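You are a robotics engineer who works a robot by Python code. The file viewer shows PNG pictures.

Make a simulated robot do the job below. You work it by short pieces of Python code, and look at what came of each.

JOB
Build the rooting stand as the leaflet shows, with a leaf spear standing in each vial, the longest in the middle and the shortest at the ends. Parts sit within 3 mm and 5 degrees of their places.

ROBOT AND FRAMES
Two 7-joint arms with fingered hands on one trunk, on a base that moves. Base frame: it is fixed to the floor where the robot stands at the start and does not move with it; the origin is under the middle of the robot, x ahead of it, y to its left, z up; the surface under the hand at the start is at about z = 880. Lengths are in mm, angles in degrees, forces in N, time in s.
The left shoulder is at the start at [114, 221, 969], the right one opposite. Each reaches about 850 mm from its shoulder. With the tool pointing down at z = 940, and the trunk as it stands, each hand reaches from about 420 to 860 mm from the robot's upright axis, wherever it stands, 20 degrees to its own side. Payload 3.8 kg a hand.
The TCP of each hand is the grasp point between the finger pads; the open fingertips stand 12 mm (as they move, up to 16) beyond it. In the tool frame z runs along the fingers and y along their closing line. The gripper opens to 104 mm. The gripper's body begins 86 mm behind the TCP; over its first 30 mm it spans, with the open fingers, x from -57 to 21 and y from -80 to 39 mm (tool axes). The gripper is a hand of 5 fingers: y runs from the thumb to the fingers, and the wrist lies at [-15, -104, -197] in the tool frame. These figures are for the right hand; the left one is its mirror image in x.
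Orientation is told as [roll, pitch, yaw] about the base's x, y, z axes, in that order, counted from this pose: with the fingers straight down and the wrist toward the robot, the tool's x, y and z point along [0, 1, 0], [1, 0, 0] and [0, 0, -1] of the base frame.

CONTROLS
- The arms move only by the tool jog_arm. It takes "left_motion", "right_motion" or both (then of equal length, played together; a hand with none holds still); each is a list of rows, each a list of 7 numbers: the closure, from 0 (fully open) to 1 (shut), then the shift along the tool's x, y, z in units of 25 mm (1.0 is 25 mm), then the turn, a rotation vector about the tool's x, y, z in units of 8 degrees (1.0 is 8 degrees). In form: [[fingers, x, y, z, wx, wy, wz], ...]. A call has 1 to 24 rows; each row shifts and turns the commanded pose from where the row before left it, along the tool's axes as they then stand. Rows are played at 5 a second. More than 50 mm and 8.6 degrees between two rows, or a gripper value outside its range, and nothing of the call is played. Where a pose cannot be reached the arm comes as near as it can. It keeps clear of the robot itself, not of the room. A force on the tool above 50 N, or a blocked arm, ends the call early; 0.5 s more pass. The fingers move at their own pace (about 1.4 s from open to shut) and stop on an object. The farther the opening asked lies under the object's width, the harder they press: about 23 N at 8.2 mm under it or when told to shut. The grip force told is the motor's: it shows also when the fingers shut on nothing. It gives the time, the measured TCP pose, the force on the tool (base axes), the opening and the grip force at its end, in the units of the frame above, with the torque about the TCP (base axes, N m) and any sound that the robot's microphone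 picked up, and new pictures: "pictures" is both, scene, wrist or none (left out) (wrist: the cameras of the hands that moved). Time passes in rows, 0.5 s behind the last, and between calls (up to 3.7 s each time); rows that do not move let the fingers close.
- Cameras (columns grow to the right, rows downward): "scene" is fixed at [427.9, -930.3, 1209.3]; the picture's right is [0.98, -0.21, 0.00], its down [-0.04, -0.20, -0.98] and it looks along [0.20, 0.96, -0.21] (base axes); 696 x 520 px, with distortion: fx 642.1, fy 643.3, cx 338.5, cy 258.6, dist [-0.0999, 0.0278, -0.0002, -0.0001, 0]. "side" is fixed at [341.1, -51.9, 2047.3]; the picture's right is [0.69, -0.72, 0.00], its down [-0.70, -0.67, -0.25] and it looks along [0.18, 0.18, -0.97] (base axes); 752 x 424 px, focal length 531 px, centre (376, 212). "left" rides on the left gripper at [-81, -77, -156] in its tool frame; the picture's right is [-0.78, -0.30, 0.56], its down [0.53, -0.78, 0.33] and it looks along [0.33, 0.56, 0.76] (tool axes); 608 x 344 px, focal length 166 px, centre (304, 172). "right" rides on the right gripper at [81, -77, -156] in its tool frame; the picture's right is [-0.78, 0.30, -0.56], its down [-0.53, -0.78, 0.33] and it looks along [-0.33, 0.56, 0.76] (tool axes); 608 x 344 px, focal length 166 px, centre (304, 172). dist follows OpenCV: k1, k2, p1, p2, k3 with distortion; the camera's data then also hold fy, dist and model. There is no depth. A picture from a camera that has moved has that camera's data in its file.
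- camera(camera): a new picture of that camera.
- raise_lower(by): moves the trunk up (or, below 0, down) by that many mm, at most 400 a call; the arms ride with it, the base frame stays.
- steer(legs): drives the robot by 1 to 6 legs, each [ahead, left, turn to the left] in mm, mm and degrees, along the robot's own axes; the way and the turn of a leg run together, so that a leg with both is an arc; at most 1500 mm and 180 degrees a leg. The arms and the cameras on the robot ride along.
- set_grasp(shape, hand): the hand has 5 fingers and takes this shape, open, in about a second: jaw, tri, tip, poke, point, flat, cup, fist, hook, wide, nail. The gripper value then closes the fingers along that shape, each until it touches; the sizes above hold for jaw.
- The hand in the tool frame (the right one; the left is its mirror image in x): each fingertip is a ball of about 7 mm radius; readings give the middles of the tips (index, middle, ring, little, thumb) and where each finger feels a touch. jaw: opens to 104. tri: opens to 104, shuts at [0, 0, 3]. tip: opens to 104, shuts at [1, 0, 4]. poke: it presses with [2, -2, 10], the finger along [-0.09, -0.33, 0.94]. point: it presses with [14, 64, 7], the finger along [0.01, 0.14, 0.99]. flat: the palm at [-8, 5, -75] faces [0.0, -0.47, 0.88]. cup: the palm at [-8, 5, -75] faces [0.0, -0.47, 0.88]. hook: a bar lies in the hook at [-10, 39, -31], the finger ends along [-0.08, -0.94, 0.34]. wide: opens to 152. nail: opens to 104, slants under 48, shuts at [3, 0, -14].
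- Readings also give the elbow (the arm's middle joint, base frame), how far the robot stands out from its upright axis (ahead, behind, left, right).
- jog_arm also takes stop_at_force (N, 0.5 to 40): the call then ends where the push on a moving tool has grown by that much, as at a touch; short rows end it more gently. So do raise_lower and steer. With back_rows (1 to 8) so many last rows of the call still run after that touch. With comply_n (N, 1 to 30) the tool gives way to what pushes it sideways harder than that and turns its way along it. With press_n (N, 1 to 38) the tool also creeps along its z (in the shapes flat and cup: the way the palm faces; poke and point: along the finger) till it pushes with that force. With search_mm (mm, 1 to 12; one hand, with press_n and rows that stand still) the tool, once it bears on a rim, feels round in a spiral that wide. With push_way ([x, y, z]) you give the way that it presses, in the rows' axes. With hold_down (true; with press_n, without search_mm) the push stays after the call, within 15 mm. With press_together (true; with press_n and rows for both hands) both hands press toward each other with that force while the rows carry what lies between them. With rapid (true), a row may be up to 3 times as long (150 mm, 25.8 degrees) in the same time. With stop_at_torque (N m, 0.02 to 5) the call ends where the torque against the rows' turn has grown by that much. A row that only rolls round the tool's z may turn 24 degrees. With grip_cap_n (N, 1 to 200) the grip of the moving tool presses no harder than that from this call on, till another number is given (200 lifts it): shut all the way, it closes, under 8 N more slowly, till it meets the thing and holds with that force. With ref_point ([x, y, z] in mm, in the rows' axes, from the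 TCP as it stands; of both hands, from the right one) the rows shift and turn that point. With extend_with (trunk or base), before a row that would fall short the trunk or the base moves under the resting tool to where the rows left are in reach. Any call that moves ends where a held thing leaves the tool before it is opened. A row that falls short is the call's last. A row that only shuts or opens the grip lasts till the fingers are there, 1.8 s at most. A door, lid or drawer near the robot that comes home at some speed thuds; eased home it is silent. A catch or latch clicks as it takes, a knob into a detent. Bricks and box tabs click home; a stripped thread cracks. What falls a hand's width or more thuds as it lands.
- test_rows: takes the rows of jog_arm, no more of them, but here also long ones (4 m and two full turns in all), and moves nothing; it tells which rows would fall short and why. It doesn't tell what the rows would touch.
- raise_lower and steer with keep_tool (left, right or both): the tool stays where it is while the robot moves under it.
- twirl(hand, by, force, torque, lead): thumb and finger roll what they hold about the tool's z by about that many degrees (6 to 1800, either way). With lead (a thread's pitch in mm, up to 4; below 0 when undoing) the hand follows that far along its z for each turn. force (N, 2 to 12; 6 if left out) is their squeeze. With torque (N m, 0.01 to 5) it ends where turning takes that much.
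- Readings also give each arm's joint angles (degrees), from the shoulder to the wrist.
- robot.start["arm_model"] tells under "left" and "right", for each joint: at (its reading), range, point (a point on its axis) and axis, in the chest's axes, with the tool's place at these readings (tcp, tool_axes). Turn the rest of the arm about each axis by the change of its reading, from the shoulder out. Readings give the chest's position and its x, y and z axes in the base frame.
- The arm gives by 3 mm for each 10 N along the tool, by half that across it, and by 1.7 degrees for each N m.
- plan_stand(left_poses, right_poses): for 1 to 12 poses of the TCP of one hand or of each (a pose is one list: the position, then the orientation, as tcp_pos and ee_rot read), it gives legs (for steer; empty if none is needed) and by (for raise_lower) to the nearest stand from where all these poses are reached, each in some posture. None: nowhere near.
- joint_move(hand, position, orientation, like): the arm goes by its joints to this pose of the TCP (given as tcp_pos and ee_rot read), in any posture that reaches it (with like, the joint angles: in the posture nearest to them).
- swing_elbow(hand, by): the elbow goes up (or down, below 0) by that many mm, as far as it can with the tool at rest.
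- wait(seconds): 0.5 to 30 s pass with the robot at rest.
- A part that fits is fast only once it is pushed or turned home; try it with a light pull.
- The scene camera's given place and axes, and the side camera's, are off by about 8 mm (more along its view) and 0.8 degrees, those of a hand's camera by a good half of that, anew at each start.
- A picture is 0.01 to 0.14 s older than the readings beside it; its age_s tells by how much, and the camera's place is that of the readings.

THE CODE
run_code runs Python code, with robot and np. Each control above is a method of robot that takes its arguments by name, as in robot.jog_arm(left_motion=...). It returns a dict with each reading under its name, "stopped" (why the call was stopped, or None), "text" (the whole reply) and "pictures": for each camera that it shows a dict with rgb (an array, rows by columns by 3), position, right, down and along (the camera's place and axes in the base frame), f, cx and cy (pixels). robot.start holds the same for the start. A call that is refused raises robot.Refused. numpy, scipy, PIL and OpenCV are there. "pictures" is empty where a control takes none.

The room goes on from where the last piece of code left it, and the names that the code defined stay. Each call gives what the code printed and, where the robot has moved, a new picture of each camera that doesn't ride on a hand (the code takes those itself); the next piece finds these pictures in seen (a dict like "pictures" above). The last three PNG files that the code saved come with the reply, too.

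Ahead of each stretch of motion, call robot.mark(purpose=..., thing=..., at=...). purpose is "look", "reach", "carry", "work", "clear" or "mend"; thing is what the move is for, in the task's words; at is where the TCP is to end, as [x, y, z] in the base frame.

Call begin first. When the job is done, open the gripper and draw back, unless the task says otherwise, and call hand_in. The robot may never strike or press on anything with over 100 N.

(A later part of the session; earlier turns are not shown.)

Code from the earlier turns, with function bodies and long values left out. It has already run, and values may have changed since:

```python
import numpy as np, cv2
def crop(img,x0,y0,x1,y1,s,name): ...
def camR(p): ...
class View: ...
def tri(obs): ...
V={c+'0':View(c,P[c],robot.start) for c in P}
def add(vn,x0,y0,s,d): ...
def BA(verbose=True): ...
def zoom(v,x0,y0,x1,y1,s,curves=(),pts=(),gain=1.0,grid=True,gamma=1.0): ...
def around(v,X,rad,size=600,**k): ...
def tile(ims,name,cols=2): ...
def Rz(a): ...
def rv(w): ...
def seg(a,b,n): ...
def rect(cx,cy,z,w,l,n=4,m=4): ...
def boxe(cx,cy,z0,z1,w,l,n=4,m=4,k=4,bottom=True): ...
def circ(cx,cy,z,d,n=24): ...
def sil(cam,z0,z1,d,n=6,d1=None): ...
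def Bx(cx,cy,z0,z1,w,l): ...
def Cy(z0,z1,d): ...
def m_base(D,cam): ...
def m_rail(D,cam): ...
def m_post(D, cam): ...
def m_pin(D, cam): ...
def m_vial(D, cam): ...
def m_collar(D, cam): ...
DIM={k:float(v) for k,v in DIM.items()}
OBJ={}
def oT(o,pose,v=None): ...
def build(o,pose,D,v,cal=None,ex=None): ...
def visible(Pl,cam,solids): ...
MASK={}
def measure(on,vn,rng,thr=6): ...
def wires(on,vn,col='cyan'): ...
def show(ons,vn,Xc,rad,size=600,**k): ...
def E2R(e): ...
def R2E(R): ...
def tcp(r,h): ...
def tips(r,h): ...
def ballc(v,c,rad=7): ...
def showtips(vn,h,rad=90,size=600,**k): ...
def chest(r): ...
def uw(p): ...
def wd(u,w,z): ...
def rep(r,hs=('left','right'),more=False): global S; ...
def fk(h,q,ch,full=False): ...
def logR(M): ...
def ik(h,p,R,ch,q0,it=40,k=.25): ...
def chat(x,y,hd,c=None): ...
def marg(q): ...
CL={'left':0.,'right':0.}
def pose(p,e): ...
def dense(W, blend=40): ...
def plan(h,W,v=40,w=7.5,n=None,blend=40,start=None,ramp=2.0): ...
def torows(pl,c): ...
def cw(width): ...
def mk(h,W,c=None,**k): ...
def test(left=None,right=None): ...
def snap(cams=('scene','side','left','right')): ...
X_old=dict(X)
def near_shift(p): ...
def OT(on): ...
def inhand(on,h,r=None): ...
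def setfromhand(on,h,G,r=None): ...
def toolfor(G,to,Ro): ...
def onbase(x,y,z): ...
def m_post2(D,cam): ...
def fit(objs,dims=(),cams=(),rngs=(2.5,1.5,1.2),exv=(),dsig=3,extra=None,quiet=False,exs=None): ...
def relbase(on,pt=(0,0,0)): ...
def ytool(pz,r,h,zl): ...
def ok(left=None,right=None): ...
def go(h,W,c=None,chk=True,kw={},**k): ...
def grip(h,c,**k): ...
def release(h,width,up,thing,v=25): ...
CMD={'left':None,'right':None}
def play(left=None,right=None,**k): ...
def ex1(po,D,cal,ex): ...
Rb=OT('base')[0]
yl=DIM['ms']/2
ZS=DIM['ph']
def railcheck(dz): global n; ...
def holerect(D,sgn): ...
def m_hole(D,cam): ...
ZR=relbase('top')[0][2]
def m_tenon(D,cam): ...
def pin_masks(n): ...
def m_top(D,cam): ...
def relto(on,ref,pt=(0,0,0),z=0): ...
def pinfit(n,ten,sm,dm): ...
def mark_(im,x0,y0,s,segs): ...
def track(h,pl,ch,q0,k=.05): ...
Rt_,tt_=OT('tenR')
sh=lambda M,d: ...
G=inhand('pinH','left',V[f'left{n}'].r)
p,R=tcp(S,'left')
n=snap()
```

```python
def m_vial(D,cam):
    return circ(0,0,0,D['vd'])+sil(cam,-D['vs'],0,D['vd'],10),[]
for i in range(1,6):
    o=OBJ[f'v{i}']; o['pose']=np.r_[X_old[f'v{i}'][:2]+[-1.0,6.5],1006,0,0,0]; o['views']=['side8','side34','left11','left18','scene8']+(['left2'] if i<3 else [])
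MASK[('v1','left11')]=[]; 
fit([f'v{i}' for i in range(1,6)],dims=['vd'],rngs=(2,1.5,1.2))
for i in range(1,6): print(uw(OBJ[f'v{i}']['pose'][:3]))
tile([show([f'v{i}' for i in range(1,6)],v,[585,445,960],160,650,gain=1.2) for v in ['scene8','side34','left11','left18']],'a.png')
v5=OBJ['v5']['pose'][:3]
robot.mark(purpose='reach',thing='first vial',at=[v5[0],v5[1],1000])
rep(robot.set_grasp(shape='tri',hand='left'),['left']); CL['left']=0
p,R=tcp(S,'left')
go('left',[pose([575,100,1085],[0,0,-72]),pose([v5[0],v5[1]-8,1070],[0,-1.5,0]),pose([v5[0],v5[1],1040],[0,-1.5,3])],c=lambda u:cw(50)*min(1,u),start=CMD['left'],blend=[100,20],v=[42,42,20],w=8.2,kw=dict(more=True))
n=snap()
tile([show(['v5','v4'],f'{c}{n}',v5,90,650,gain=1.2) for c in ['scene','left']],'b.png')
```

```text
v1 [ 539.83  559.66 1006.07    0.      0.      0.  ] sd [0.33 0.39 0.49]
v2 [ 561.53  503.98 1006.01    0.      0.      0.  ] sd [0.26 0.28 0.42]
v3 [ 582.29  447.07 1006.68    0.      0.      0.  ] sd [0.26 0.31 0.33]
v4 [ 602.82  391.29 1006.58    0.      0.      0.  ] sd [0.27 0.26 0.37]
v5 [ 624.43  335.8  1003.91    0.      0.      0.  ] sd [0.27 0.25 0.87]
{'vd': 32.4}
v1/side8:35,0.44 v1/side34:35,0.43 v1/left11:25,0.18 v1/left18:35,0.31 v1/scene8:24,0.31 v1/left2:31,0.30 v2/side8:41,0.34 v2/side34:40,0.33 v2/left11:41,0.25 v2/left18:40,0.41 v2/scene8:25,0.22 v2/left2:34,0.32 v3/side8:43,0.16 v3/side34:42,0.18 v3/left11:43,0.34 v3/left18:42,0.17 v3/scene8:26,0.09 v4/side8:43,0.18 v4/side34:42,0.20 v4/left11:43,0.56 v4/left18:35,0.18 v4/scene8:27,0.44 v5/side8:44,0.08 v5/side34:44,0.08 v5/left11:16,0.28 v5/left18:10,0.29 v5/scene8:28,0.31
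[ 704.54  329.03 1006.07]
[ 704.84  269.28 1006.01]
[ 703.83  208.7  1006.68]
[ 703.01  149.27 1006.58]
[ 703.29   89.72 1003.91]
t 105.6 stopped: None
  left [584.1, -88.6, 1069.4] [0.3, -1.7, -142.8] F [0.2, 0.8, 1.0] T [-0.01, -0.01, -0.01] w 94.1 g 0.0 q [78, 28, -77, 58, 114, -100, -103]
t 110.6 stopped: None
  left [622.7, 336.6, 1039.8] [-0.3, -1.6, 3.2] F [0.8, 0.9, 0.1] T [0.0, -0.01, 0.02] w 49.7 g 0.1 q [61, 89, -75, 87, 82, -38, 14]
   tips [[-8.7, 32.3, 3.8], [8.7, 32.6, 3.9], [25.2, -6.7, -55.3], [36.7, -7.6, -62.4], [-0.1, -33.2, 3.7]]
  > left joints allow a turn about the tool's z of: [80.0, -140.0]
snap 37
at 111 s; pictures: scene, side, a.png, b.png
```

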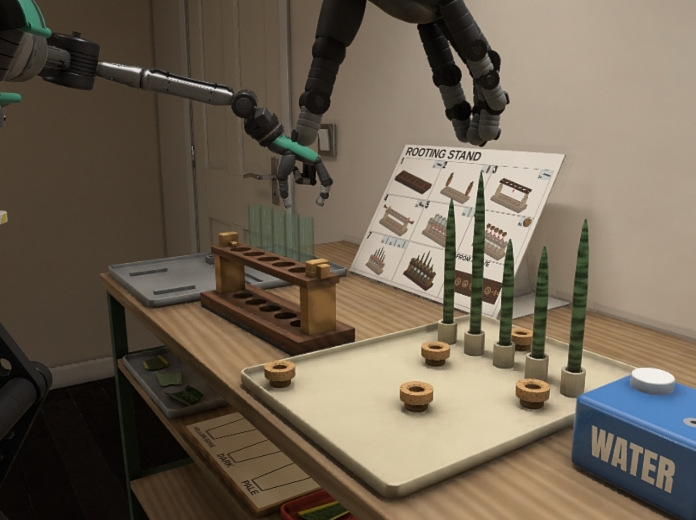

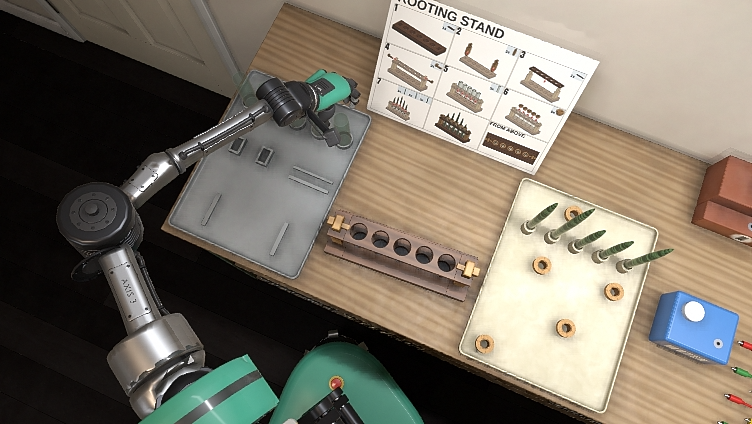

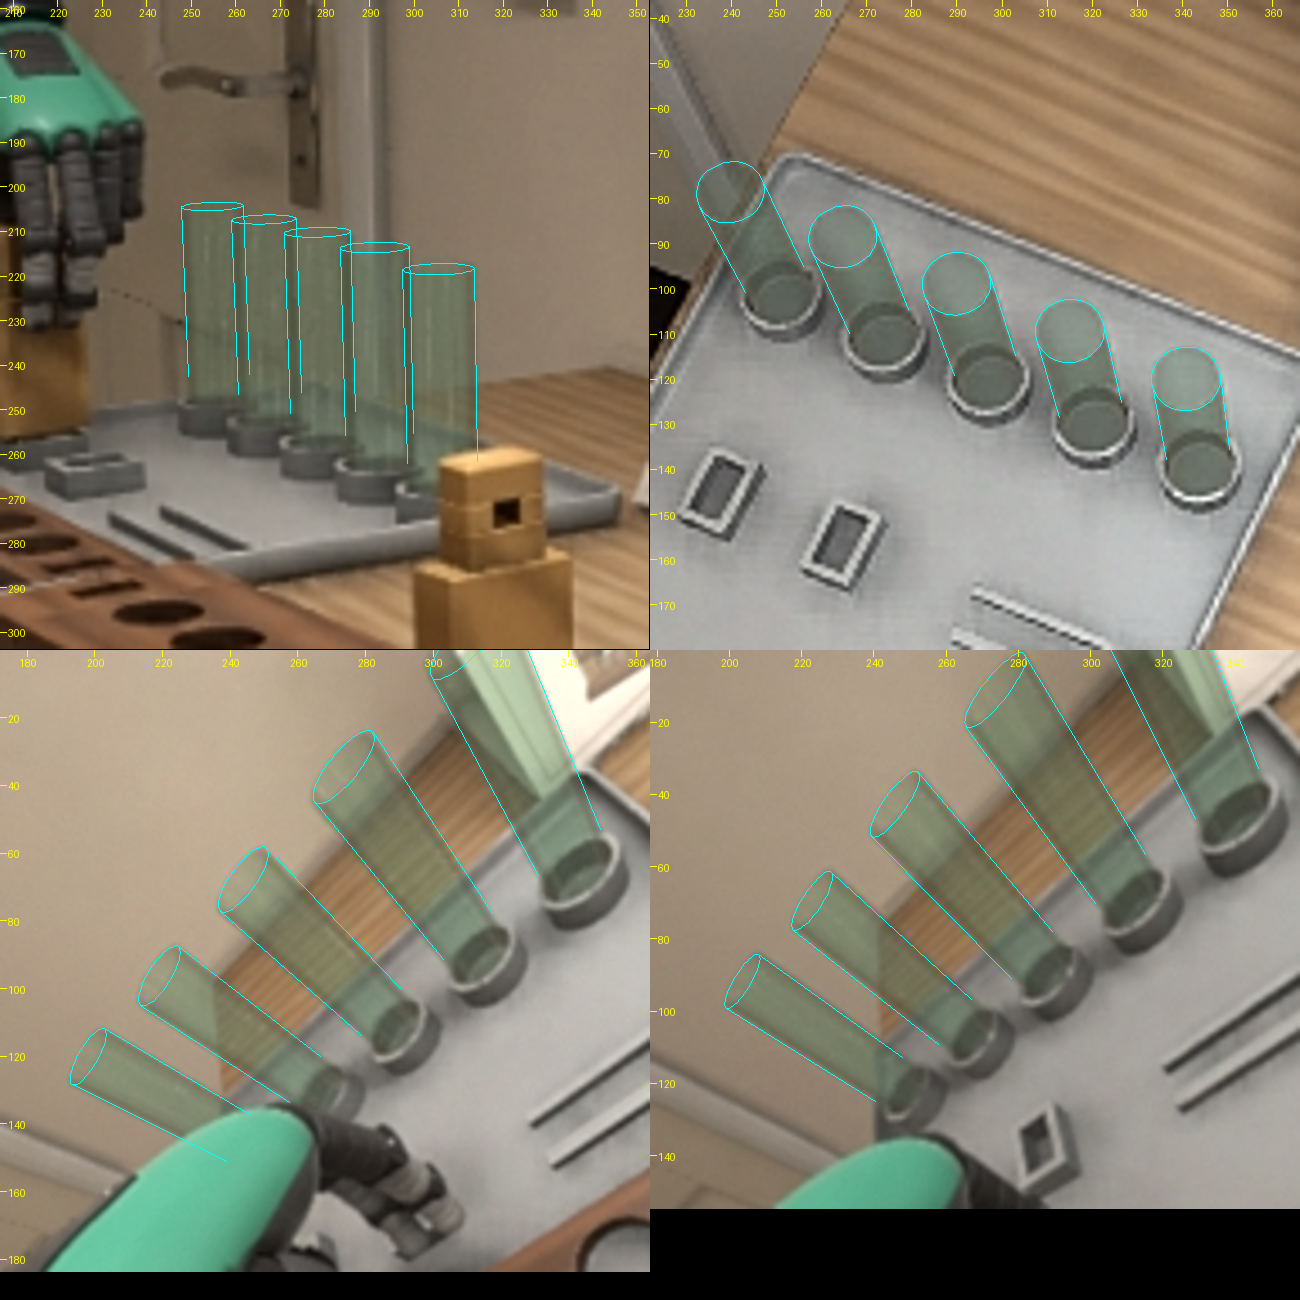

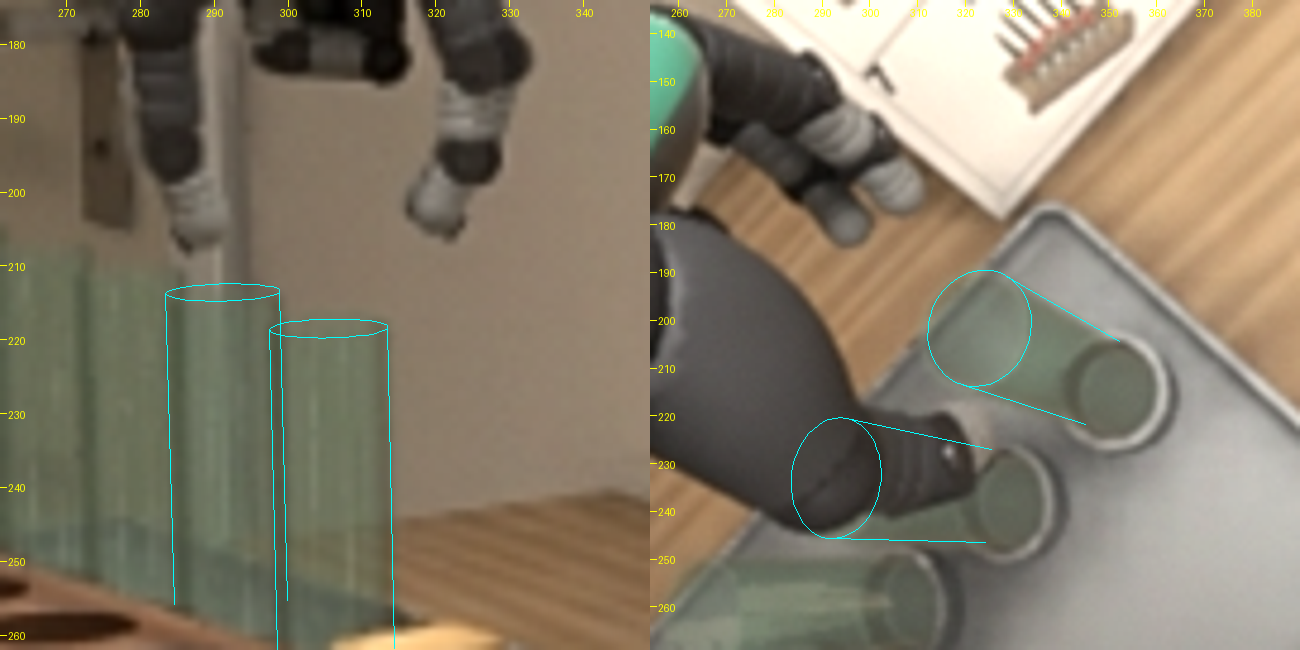

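```python
OBJ['top']['views']=['scene37','side37']; OBJ['top']['free']=[0,1,2,5]
OBJ['base2']=dict(OBJ['base'],pose=OBJ['base']['pose'].copy(),views=['scene37','side37'],free=[0,1,5],keep=lambda P,vn:(P[:,0]<-45)|((P[:,1]<-155)&(P[:,0]<(50 if 'scene' in vn else -30)))|(('scene' in vn)&(abs(P[:,0])<20)&(P[:,1]>-70)&(P[:,1]<115)))
fit(['top','base2'],rngs=(1.5,1.2)); print(relbase('top'),relbase('base2'))
OBJ['v5']['pose'][2]=1006.3; OBJ['v5']['free']=[0,1]; OBJ['v5']['views']+=['left37']; fit(['v5'],rngs=(1.5,))
def vialgrasp(k,yaw=3):
    Rt=E2R([0,-1.5,yaw]); c=OBJ[k]['pose'][:3]; return (np.r_[c[:2],1002.6]-Rt@[0,.8,0],Rt)
g=vialgrasp('v5')
play(mk('left',[(g[0]+[0,0,22],g[1]),g],v=14,ramp=1,blend=6))
play([[.85,0,0,0,0,0,0]],grip_cap_n=10,more=True)
n=snap(('scene','left'))
print(inhand('v5','left')[1])
tile([show(['v5'],f'{c}{n}',v5-[0,0,40],80,650,gain=1.2) for c in ['scene','left']],'b.png')
```

```text
top [520.5   56.03 987.33   0.     0.    24.24] sd [0.12 0.16 0.1  0.1 ]
base2 [520.39  55.62 905.59   0.     0.    24.38] sd [0.18 0.32 0.14]
top/scene37:158,0.15 top/side37:175,0.13 base2/scene37:128,0.08 base2/side37:25,0.05
(array([ 0.41,  0.27, 81.74]), array([ 0.  ,  0.  , -0.14])) (array([ 0.14, -0.06,  0.  ]), array([0., 0., 0.]))
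v5 [ 623.76  335.24 1006.3     0.      0.      0.  ] sd [0.2  0.19]
v5/side8:44,0.14 v5/side34:44,0.16 v5/left11:23,0.52 v5/left18:11,0.16 v5/scene8:29,0.40 v5/left37:39,0.43
t 111.9 stopped: None
  left [625.2, 335.6, 1003.5] [0.3, -1.7, 2.6] F [-0.5, -1.2, 0.0] T [0.0, 0.02, 0.04] w 49.7 g 0.0 q [58, 87, -77, 85, 80, -32, 15]
  > left joints allow a turn about the tool's z of: [0.0, -140.0]
t 113.3 stopped: None
  left [624.1, 336.0, 1002.2] [0.3, -1.7, 2.6] F [0.0, 0.2, -0.1] T [0.0, 0.01, -0.03] w 27.0 g 10.4 q [58, 87, -77, 85, 80, -32, 15]
   tips [[-8.8, 20.5, 3.8], [9.5, 21.5, 3.8], [24.5, -6.6, -60.3], [35.5, -8.2, -66.3], [-0.1, -21.4, 3.4]]
  > left_mean force: [0.04, -0.02, 0.17]
  > left_touch: [[-7.3, 15.7, 4.1], [6.0, 16.7, 3.0], -, -, [0.3, -15.3, 3.1]]
  > right_mean force: [-0.19, 0.17, -0.1]
  > left joints allow a turn about the tool's z of: [0.0, -140.0]
snap 38
[-0.73 -0.25 -4.11]
at 113 s; pictures: scene, side, b.png
```

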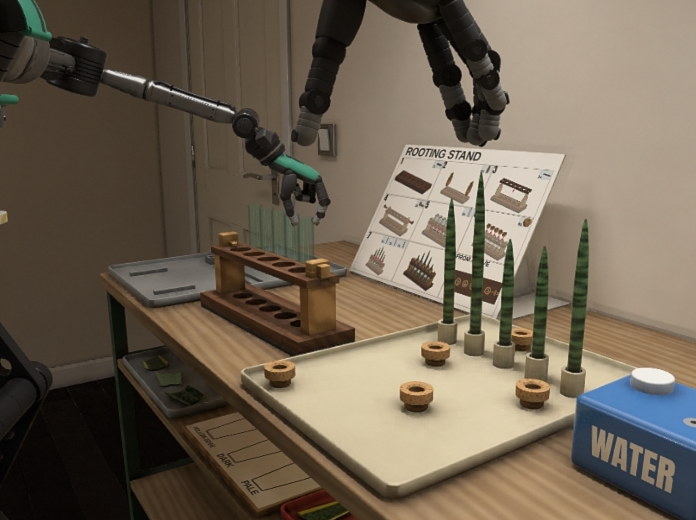

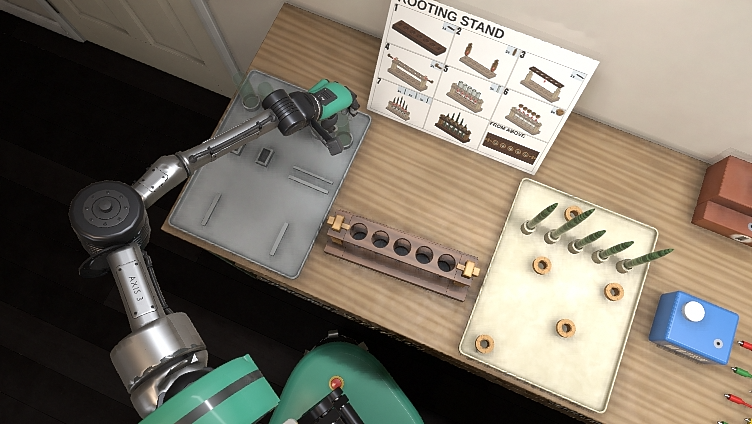

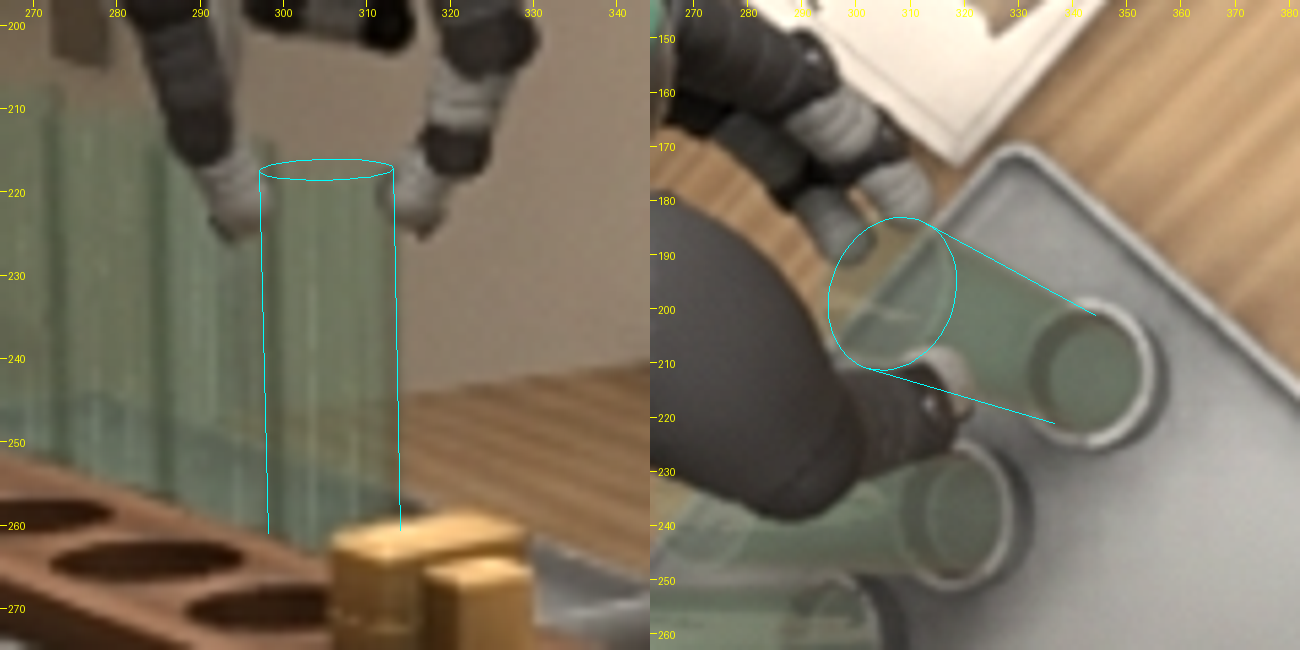

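```python
DIM['vl']=119.5
def m_vialH(D,cam):
    return circ(0,0,-D['vl'],D['vd'])+sil(cam,-D['vl'],-14,D['vd'],16)+circ(0,0,0,D['vd'],16),[]
def hole(i,z): 
    R,t=OT('top'); q=t+R@[0,(3-i)*DIM['hs'],0]; R2,t2=OT('base'); q2=t2+R2@[0,(3-i)*DIM['hs'],0]; return np.r_[(q[:2]+q2[:2])/2,z]
ZRW=OBJ['top']['pose'][2]
def vial_carry(k,i,name,yaw=-3):
    global G,n
    OBJ[k]['pose'][2]=1005.3; G=inhand(k,'left'); p,R=tcp(S,'left')
    Rv=Rz(yaw-R2E(R)[2]); tg=toolfor(G,hole(i,ZRW+7+DIM['vl']),Rv)
    robot.mark(purpose='carry',thing=name,at=(tg[0]-[0,0,108]).tolist())
    d=tg[0]-p; d[2]=0; L=np.linalg.norm(d); d/=L
    go('left',[(p+[0,0,55],R),(np.r_[(p+d*(L-130))[:2],tg[0][2]+30],tg[1]),(tg[0]+[0,0,28],tg[1]),tg],v=[20,40,36,14],blend=[28,60,16],start=CMD['left'],kw=dict(more=True))
    return vial_look(i)
def vial_look(i,free=(0,1,2,3,4)):
    global n
    n=snap(('scene','side','left'))
    OBJ['vH']=dict(model=m_vialH,pose=None,views=[f'scene{n}',f'left{n}'],free=list(free)); setfromhand('vH','left',G)
    MASK[('vH',f'left{n}')]=[[(280,170),(316,172),(316,187),(296,196),(297,208),(322,206),(325,226),(290,240)]]
    return n
vial_carry('v5',1,'first vial')
tile([show(['vH','top'],f'{c}{n}',hole(1,1045),90,650,gain=1.3) for c in ['scene','side','left']],'a.png')
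```

```text
t 116.4 stopped: None
  left [480.7, 143.7, 1109.7] [0.3, -2.0, -2.9] F [0.7, -0.7, -1.0] T [-0.01, 0.02, 0.01] w 27.0 g 10.0 q [70, 107, -76, 140, 59, -53, 51]
   tips [[-8.8, 20.5, 3.8], [9.5, 21.5, 3.8], [25.4, -4.7, -65.2], [37.2, -5.1, -69.7], [-0.1, -21.4, 3.4]]
  > left_touch: [[-7.5, 15.4, 3.0], [5.8, 17.5, 3.5], -, -, [0.0, -15.3, 3.1]]
  > left joints allow a turn about the tool's z of: [220.0, -120.0]
snap 39
at 116 s; pictures: scene, side, a.png
```

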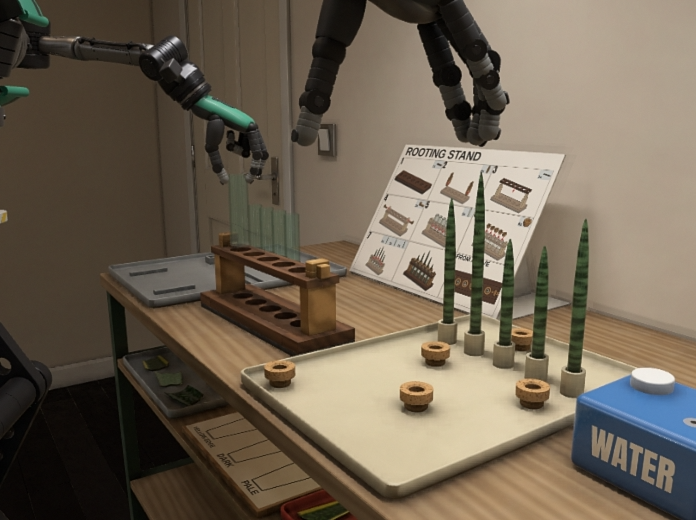

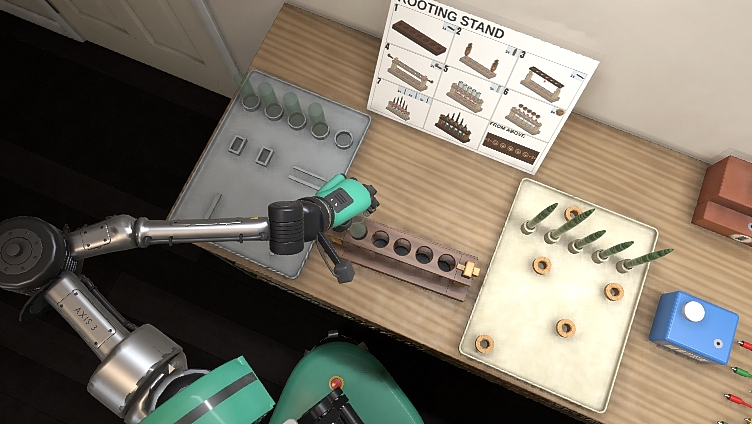

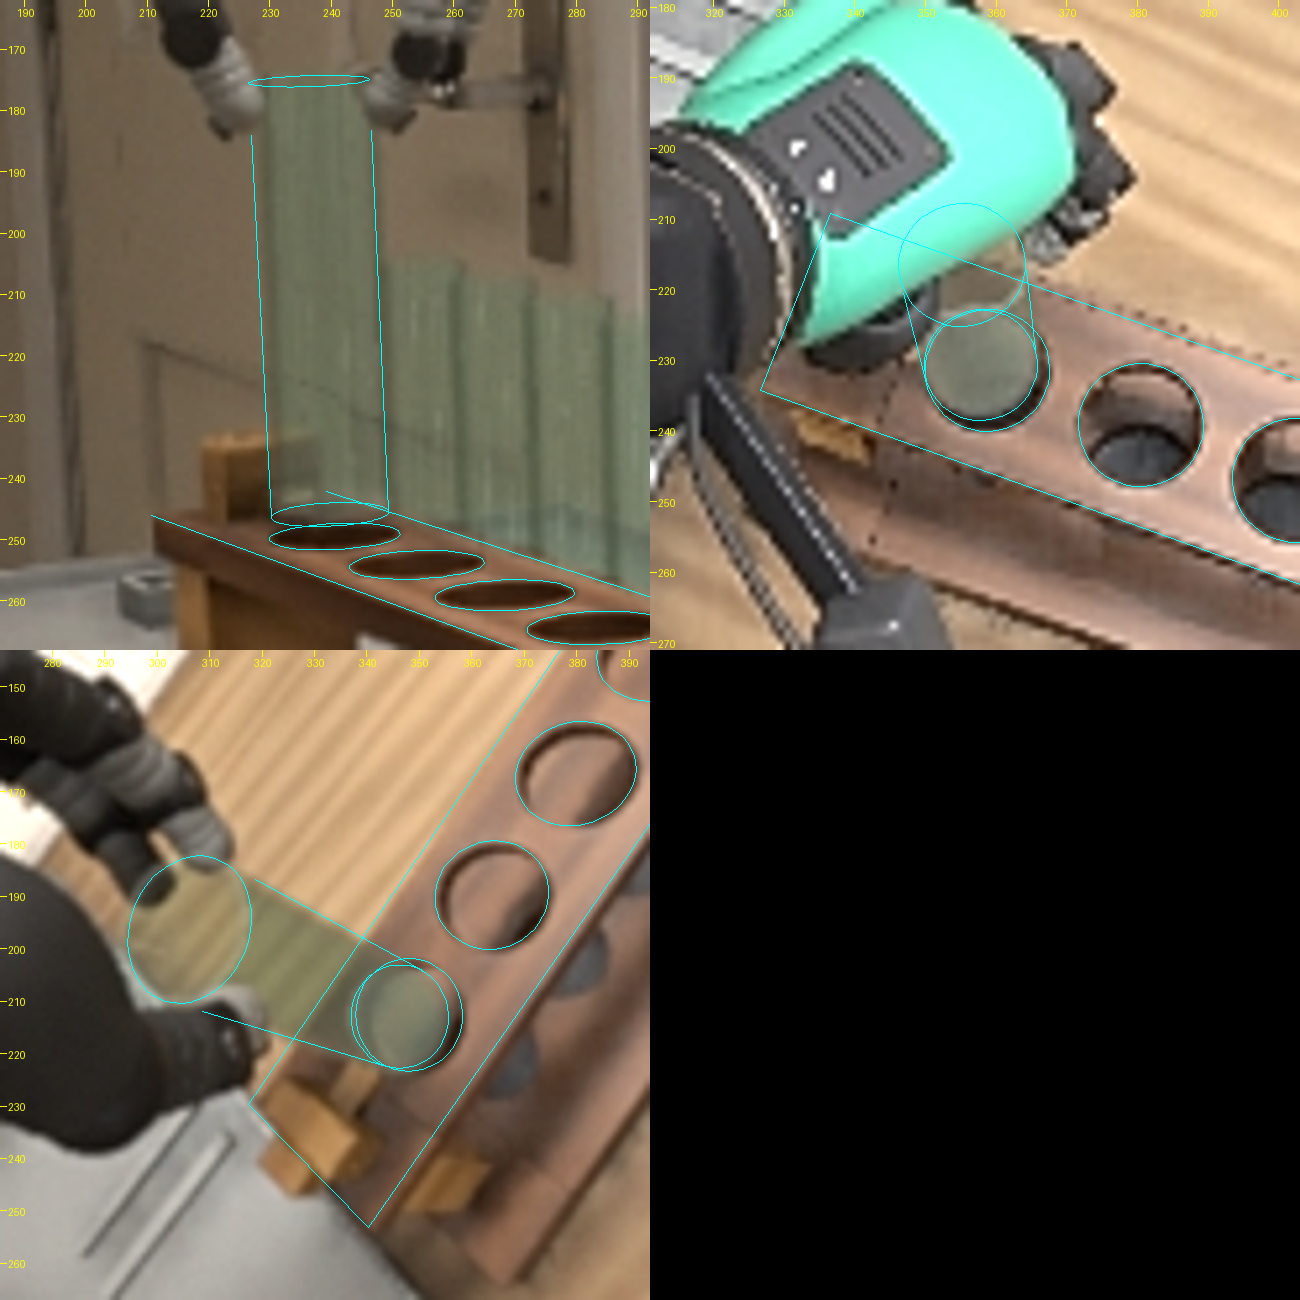

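```python
def vial_fit(i,side=True):
    o=OBJ['vH']; o['views']=[f'scene{n}',f'left{n}']+([f'side{n}'] if side else [])
    o['keep']=lambda P,vn:(P[:,2]<-100) if 'side' in vn else (P[:,2]<-10) if 'scene' in vn else np.ones(len(P),bool)
    OBJ['top_']=dict(OBJ['top'],views=[f'left{n}'],free=[]); MASK[('top_',f'left{n}')]=[[(0,130),(265,130),(314,172),(322,186),(358,203),(358,224),(345,248),(320,250),(0,344)]]
    fit(['top_'],exv=[f'left{n}'],rngs=(1.5,1.2),exs=[1,1,1,.1,.1,.1],quiet=True)
    fit(['vH'],rngs=(1.8,1.2))
    Rv,tv=OT('vH'); foot=tv-Rv[:,2]*DIM['vl']; h=hole(i,ZRW)
    print('foot',(foot-h)@Rb,'top',(tv-h)@Rb,'in hand',inhand('vH','left')[1])
    return foot-h,tv-h
fo,to=vial_fit(1)
tile([show(['vH','top'],f'{c}{n}',hole(1,1045),80,450,gain=1.3) for c in ['scene','side','left']],'a.png',3)
```

```text
vH [ 481.73  143.3  1113.27    0.44    0.11   -5.5 ] sd [0.68 0.46 0.44 0.3  0.37]
vH/scene39:46,0.32 vH/left39:49,0.26 vH/side39:28,0.21
foot [1.07 2.67 6.45] top [  0.81   1.76 125.95] in hand [-0.33  1.18 -3.54]
at 116 s; pictures: a.png
```

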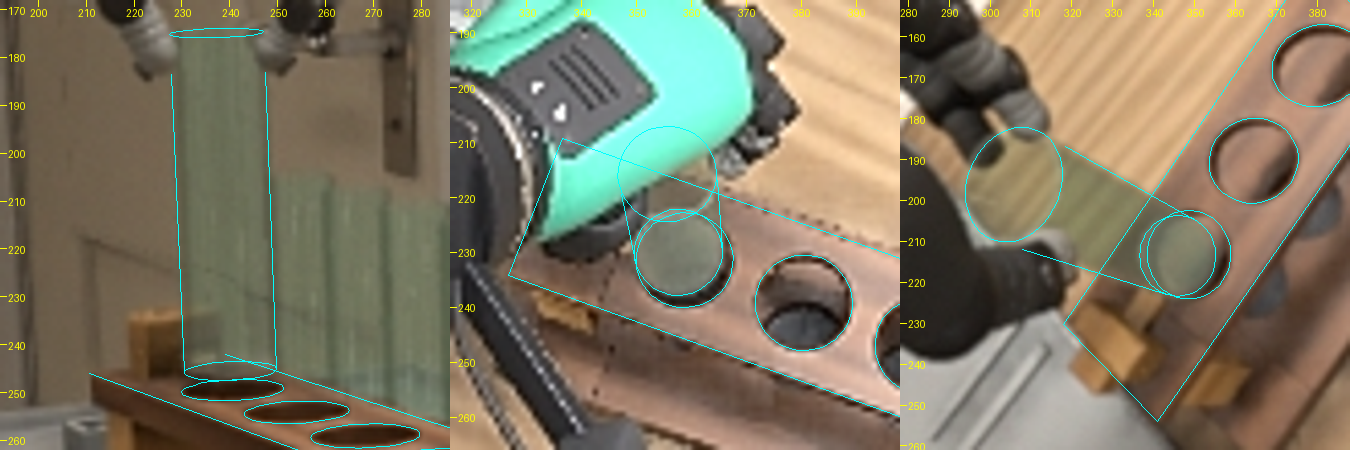

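```python
def vial_insert(i,fo,gain=.8,depth=111):
    G2=inhand('vH','left'); p,R=tcp(S,'left'); Rv,tv=OT('vH')
    ax=Rv[:,2]; Rc=rv(np.degrees(np.cross(ax,[0,0,1]))*.7)
    foot=tv-ax*DIM['vl']; f1=foot-np.r_[fo[:2]*gain,2.5]
    p1=f1+Rc@(p-foot); R1=Rc@R
    rows=mk('left',[(p1,R1),(p1-[0,0,depth-2.5],R1)],v=[2,8],blend=.5,ramp=1)
    play(rows,stop_at_force=3)
    print('sank',p[2]-S['left_tcp_pos'][2],'foot z',foot[2]-(p[2]-S['left_tcp_pos'][2]))
    return G2
G=vial_insert(1,fo)
n=snap(('scene','left')); setfromhand('vH','left',G)
tile([show(['vH','top'],f'{c}{n}',hole(1,960),85,650,gain=1.5) for c in ['scene','left']],'a.png')
```

```text
t 121.8 stopped: stopped in row 17 (left hand): the force on the tool changed by as much as was asked; the commanded pose now lies on the row's line, as far along as the tool got
  left [479.9, 140.4, 1003.7] [-0.1, -1.8, -2.9] F [0.0, -0.6, 0.9] T [0.01, 0.0, -0.01] w 25.3 g 9.5 q [61, 100, -89, 135, 34, -43, 67]
  > left_touch: [[-6.2, 15.1, 3.6], [5.7, 16.9, 3.4], -, -, [0.6, -15.7, 3.1]]
  > left joints allow a turn about the tool's z of: [20.0, -120.0]
  > stopped in row 17 (left hand): the force on the tool changed by as much as was asked; the commanded pose now lies on the row's line, as far along as the tool got
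sank 106.0 foot z 887.7768801139252
snap 40
at 122 s; pictures: scene, side, a.png
```

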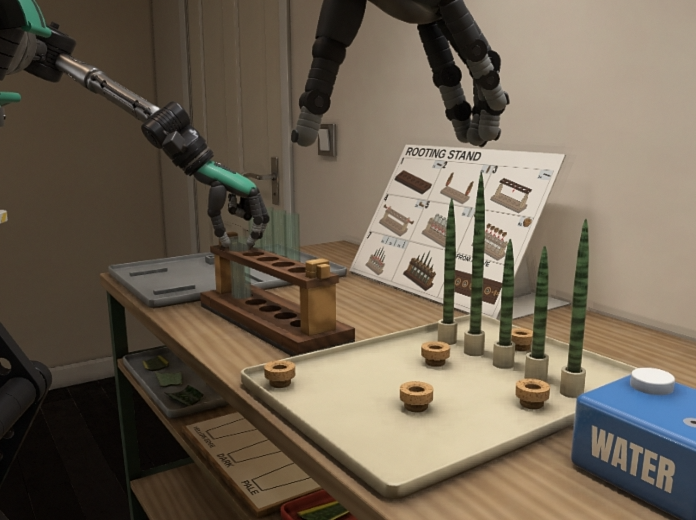

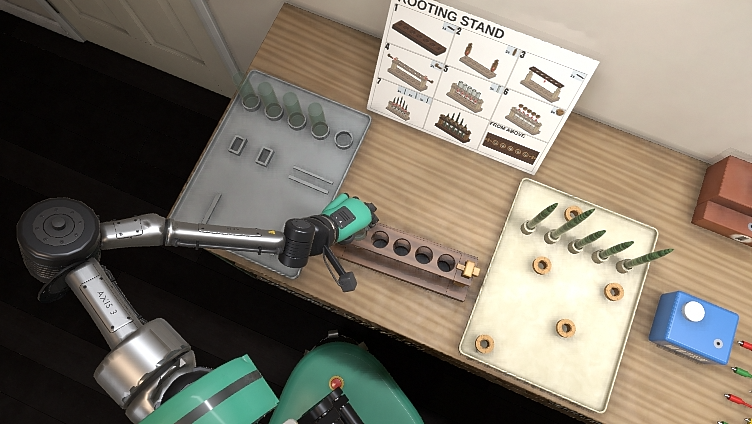

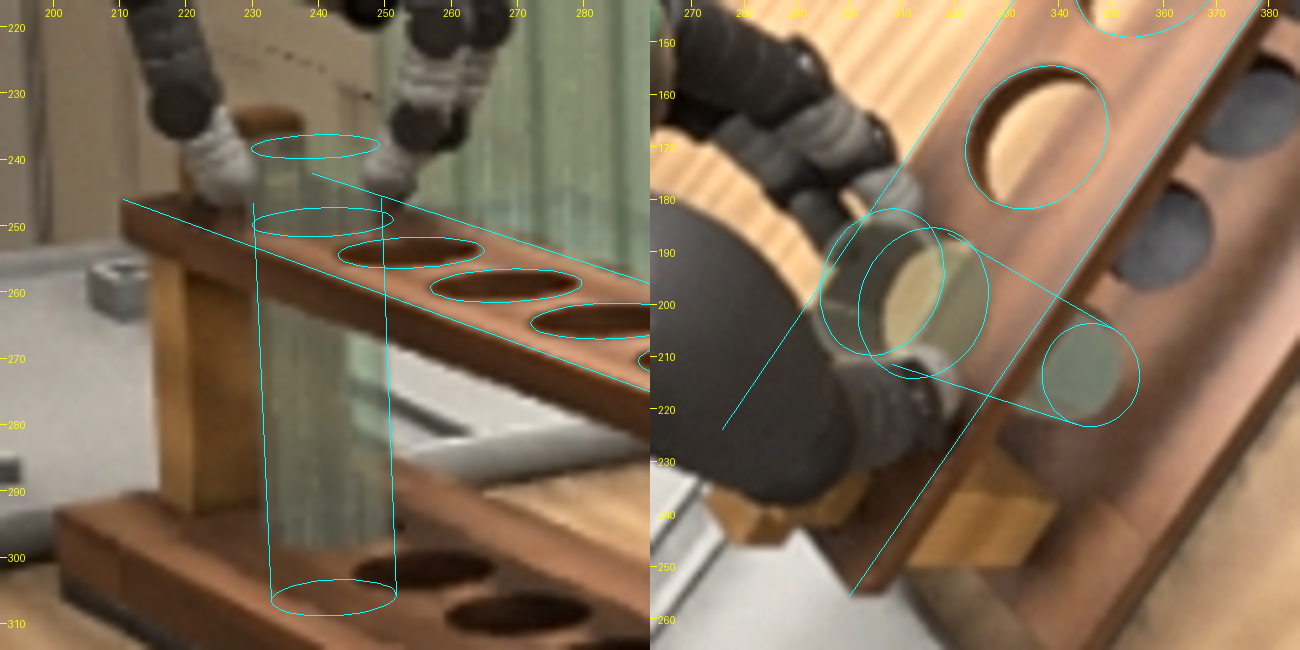

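```python
def ntouch(h):
    t=S.get(h+'_touch'); return 0 if t is None else sum(1 for x in t if x is not None and not isinstance(x,str))
def vial_fetch(k,name,prev,yaw=3):
    release('left',48,32,prev,v=20)
    g=vialgrasp(k,yaw); p,R=tcp(S,'left')
    robot.mark(purpose='reach',thing=name,at=g[0].tolist())
    go('left',[(np.r_[g[0][:2],1052],g[1]),(g[0]-[0,0,.5],g[1])],v=[42,16],blend=22,start=CMD['left'])
    print('vial in tool',inhand(k,'left')[1])
    play([[.85,0,0,0,0,0,0]],more=True)
    print(S.get('left_touch'))
    return S['left_finger_force']>6 and 22<S['left_width']<34
if vial_fetch('v4','second vial','first vial'):
    vial_carry('v4',2,'second vial')
    fo,to=vial_fit(2)
    tile([show(['vH','top'],f'{c}{n}',hole(2,1045),80,450,gain=1.3) for c in ['scene','side','left']],'a.png',3)
```

```text
t 124.0 stopped: None
  left [479.7, 140.8, 1035.3] [-0.1, -1.9, -2.8] F [0.2, -0.3, -0.5] T [0.0, 0.02, 0.0] w 47.8 g 0.0 q [62, 103, -85, 137, 41, -45, 62]
  > left joints allow a turn about the tool's z of: [20.0, -120.0]
t 126.7 stopped: None
  left [602.9, 391.2, 1003.4] [0.1, -2.0, 2.9] F [-0.1, 0.2, 0.0] T [0.01, -0.01, -0.01] w 47.8 g 0.1 q [56, 90, -77, 79, 96, -30, -2]
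  > left joints allow a turn about the tool's z of: [0.0, 0.0]
vial in tool [ 0.1   0.04 -3.18]
t 128.1 stopped: None
  left [602.7, 391.2, 1003.5] [0.2, -2.0, 2.9] F [-0.5, 0.0, 0.6] T [-0.03, 0.0, 0.02] w 25.9 g 10.0 q [56, 90, -77, 79, 96, -30, -2]
   tips [[-9.3, 20.0, 3.5], [8.3, 19.8, 4.3], [24.9, -6.2, -60.6], [36.4, -6.9, -66.1], [-0.1, -21.6, 3.1]]
  > left_mean force: [-0.05, -0.01, 0.14]
  > left_touch: [[-6.6, 14.8, 3.8], [6.7, 16.3, 4.5], -, -, [0.0, -16.6, 2.8]]
  > right_mean force: [0.0, -0.23, 0.05]
  > left joints allow a turn about the tool's z of: [0.0, 0.0]
[[-6.6, 14.8, 3.8], [6.7, 16.3, 4.5], None, None, [0.0, -16.6, 2.8]]
t 131.7 stopped: None
  left [500.4, 99.6, 1112.9] [0.1, -2.0, -3.1] F [0.8, 0.3, -0.8] T [0.0, -0.01, 0.02] w 26.0 g 9.5 q [62, 97, -66, 139, 56, -60, 58]
   tips [[-9.1, 18.9, 4.2], [9.5, 19.4, 2.4], [25.3, -4.2, -64.3], [36.9, -4.7, -69.6], [0.1, -22.1, 3.1]]
  > left_touch: [[-7.3, 15.3, 3.7], [7.2, 14.4, 3.0], -, -, [0.0, -16.1, 2.9]]
  > left joints allow a turn about the tool's z of: [220.0, -110.0]
snap 41
vH [ 501.77  100.65 1112.68    0.37   -0.64   -6.  ] sd [0.67 0.42 0.5  0.32 0.4 ]
vH/scene41:48,0.31 vH/left41:43,0.23 vH/side41:24,0.37
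foot [3.06 1.56 5.86] top [  1.5    1.57 125.35] in hand [1.12 1.3  0.27]
at 132 s; pictures: scene, side, a.png
```

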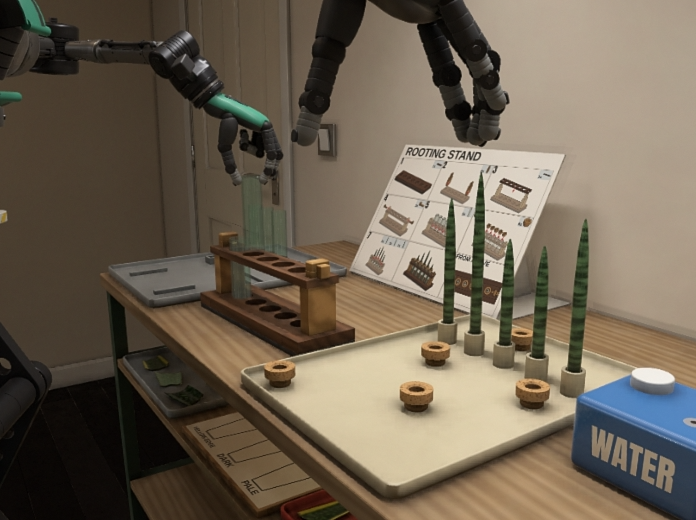

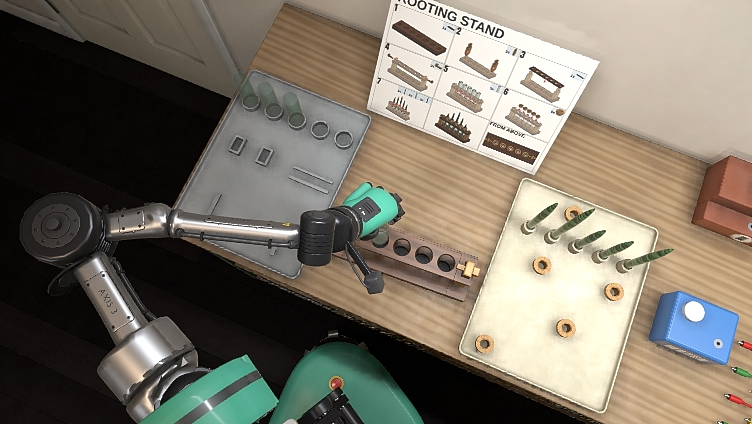

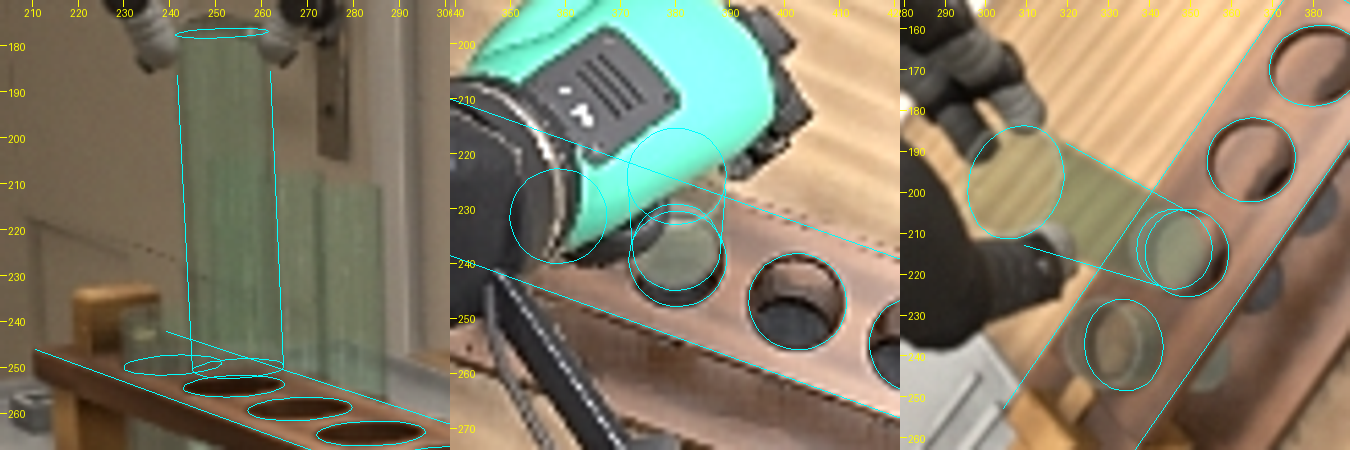

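```python
G=vial_insert(2,fo)
n=snap(('scene',)); setfromhand('vH','left',G)
show(['vH'],f'scene{n}',hole(2,960),85,500,gain=1.5).save('a.png')
```

```text
t 137.2 stopped: stopped in row 17 (left hand): the force on the tool changed by as much as was asked; the commanded pose now lies on the row's line, as far along as the tool got
  left [502.5, 96.9, 1005.1] [0.3, -1.6, -3.2] F [-0.6, -0.3, 0.4] T [-0.02, 0.0, -0.02] w 25.5 g 9.8 q [50, 90, -76, 133, 33, -51, 70]
  > left_touch: [[-6.6, 14.7, 3.8], [6.8, 15.9, 4.3], -, -, [1.4, -17.3, 2.8]]
  > left joints allow a turn about the tool's z of: [30.0, -110.0]
  > stopped in row 17 (left hand): the force on the tool changed by as much as was asked; the commanded pose now lies on the row's line, as far along as the tool got
sank 107.80000000000007 foot z 885.3860039909272
snap 42
at 137 s; pictures: scene, side, a.png
```

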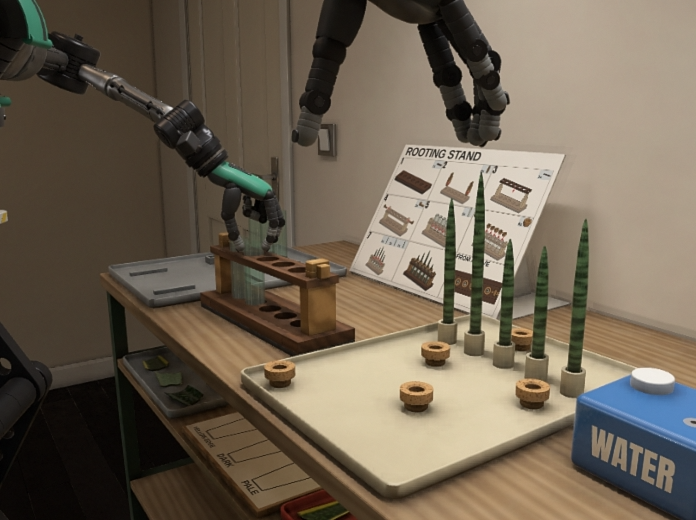

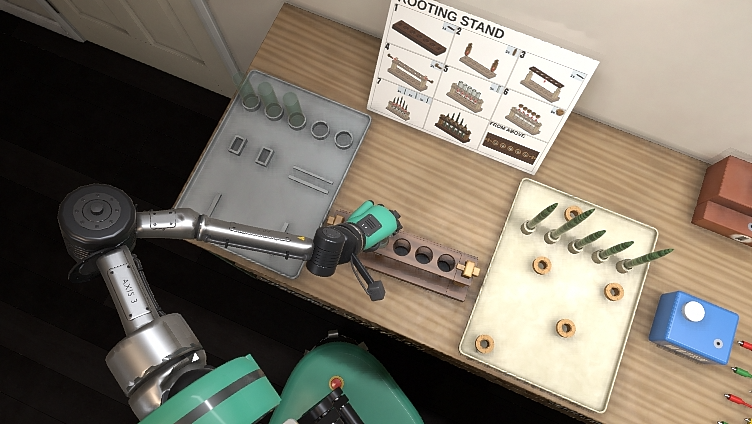

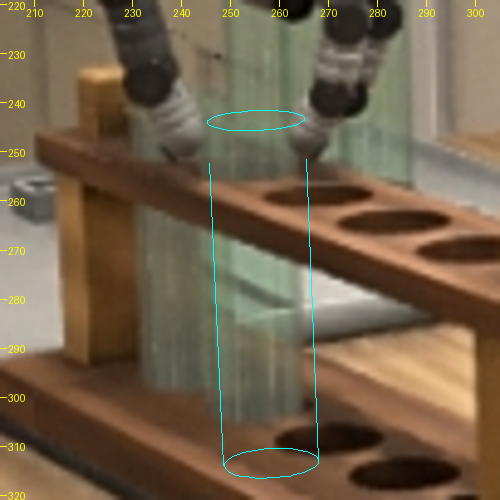

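```python
def vialgrasp(k,yaw=3):
    Rt=E2R([0,-1.5,yaw]); c=OBJ[k]['pose'][:3]; return (np.r_[c[:2],1001.2]-Rt@[0,.8,0],Rt)
if vial_fetch('v3','third vial','second vial'):
    vial_carry('v3',3,'third vial',yaw=0)
    fo,to=vial_fit(3)
    tile([show(['vH','top'],f'{c}{n}',hole(3,1045),80,450,gain=1.3) for c in ['scene','side','left']],'a.png',3)
```

```text
t 139.5 stopped: None
  left [499.8, 99.0, 1036.9] [0.3, -1.7, -3.2] F [-0.3, -0.1, 0.1] T [-0.02, 0.04, 0.0] w 47.9 g 0.0 q [53, 93, -72, 136, 40, -54, 66]
  > left joints allow a turn about the tool's z of: [220.0, -110.0]
t 142.6 stopped: None
  left [578.6, 447.8, 997.5] [-0.3, -1.3, 2.7] F [-0.3, -0.1, -0.2] T [0.04, 0.01, 0.04] w 47.9 g 0.0 q [52, 91, -77, 70, 116, -30, -23]
  > left joints allow a turn about the tool's z of: [40.0, 0.0]
vial in tool [-0.95  3.86 -9.09]
t 144.0 stopped: None
  left [578.7, 447.8, 997.6] [-0.3, -1.3, 2.7] F [-0.4, 0.5, -0.2] T [0.01, -0.03, 0.05] w 24.1 g 9.9 q [52, 91, -77, 70, 116, -30, -23]
   tips [[-9.4, 17.7, 4.0], [8.6, 19.2, 4.3], [25.3, -7.1, -60.3], [36.9, -7.0, -65.8], [-0.2, -22.0, 3.2]]
  > left_mean force: [-0.28, 0.1, 0.34]
  > left_touch: [[-6.5, 13.7, 3.7], [6.0, 14.5, 3.3], -, -, [-0.4, -16.3, 2.9]]
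  > right_mean force: [0.1, -0.03, -0.05]
  > left joints allow a turn about the tool's z of: [40.0, 0.0]
[[-6.5, 13.7, 3.7], [6.0, 14.5, 3.3], None, None, [-0.4, -16.3, 2.9]]
t 148.1 stopped: None
  left [515.1, 57.3, 1106.6] [-0.7, -1.4, 0.1] F [0.1, -0.1, -0.4] T [-0.03, -0.05, 0.02] w 24.5 g 9.5 q [49, 84, -53, 137, 50, -71, 66]
   tips [[-9.4, 17.7, 4.0], [8.6, 19.2, 4.3], [25.5, -4.8, -64.9], [36.5, -5.7, -70.8], [0.0, -22.8, 3.0]]
  > left_touch: [[-6.9, 13.1, 3.3], [6.3, 14.5, 4.2], -, -, [-0.4, -17.1, 3.4]]
  > left joints allow a turn about the tool's z of: [230.0, -110.0]
snap 43
vH [ 518.52   56.93 1113.27   -1.98    0.49   -2.61] sd [1.42 1.37 0.52 0.67 0.77]
vH/scene43:29,0.50 vH/left43:29,0.51 vH/side43:23,0.28
foot [-4.01 -1.44  6.52] top [ -1.23   1.78 125.94] in hand [-0.46  3.58 -6.58]
at 148 s; pictures: scene, side, a.png
```

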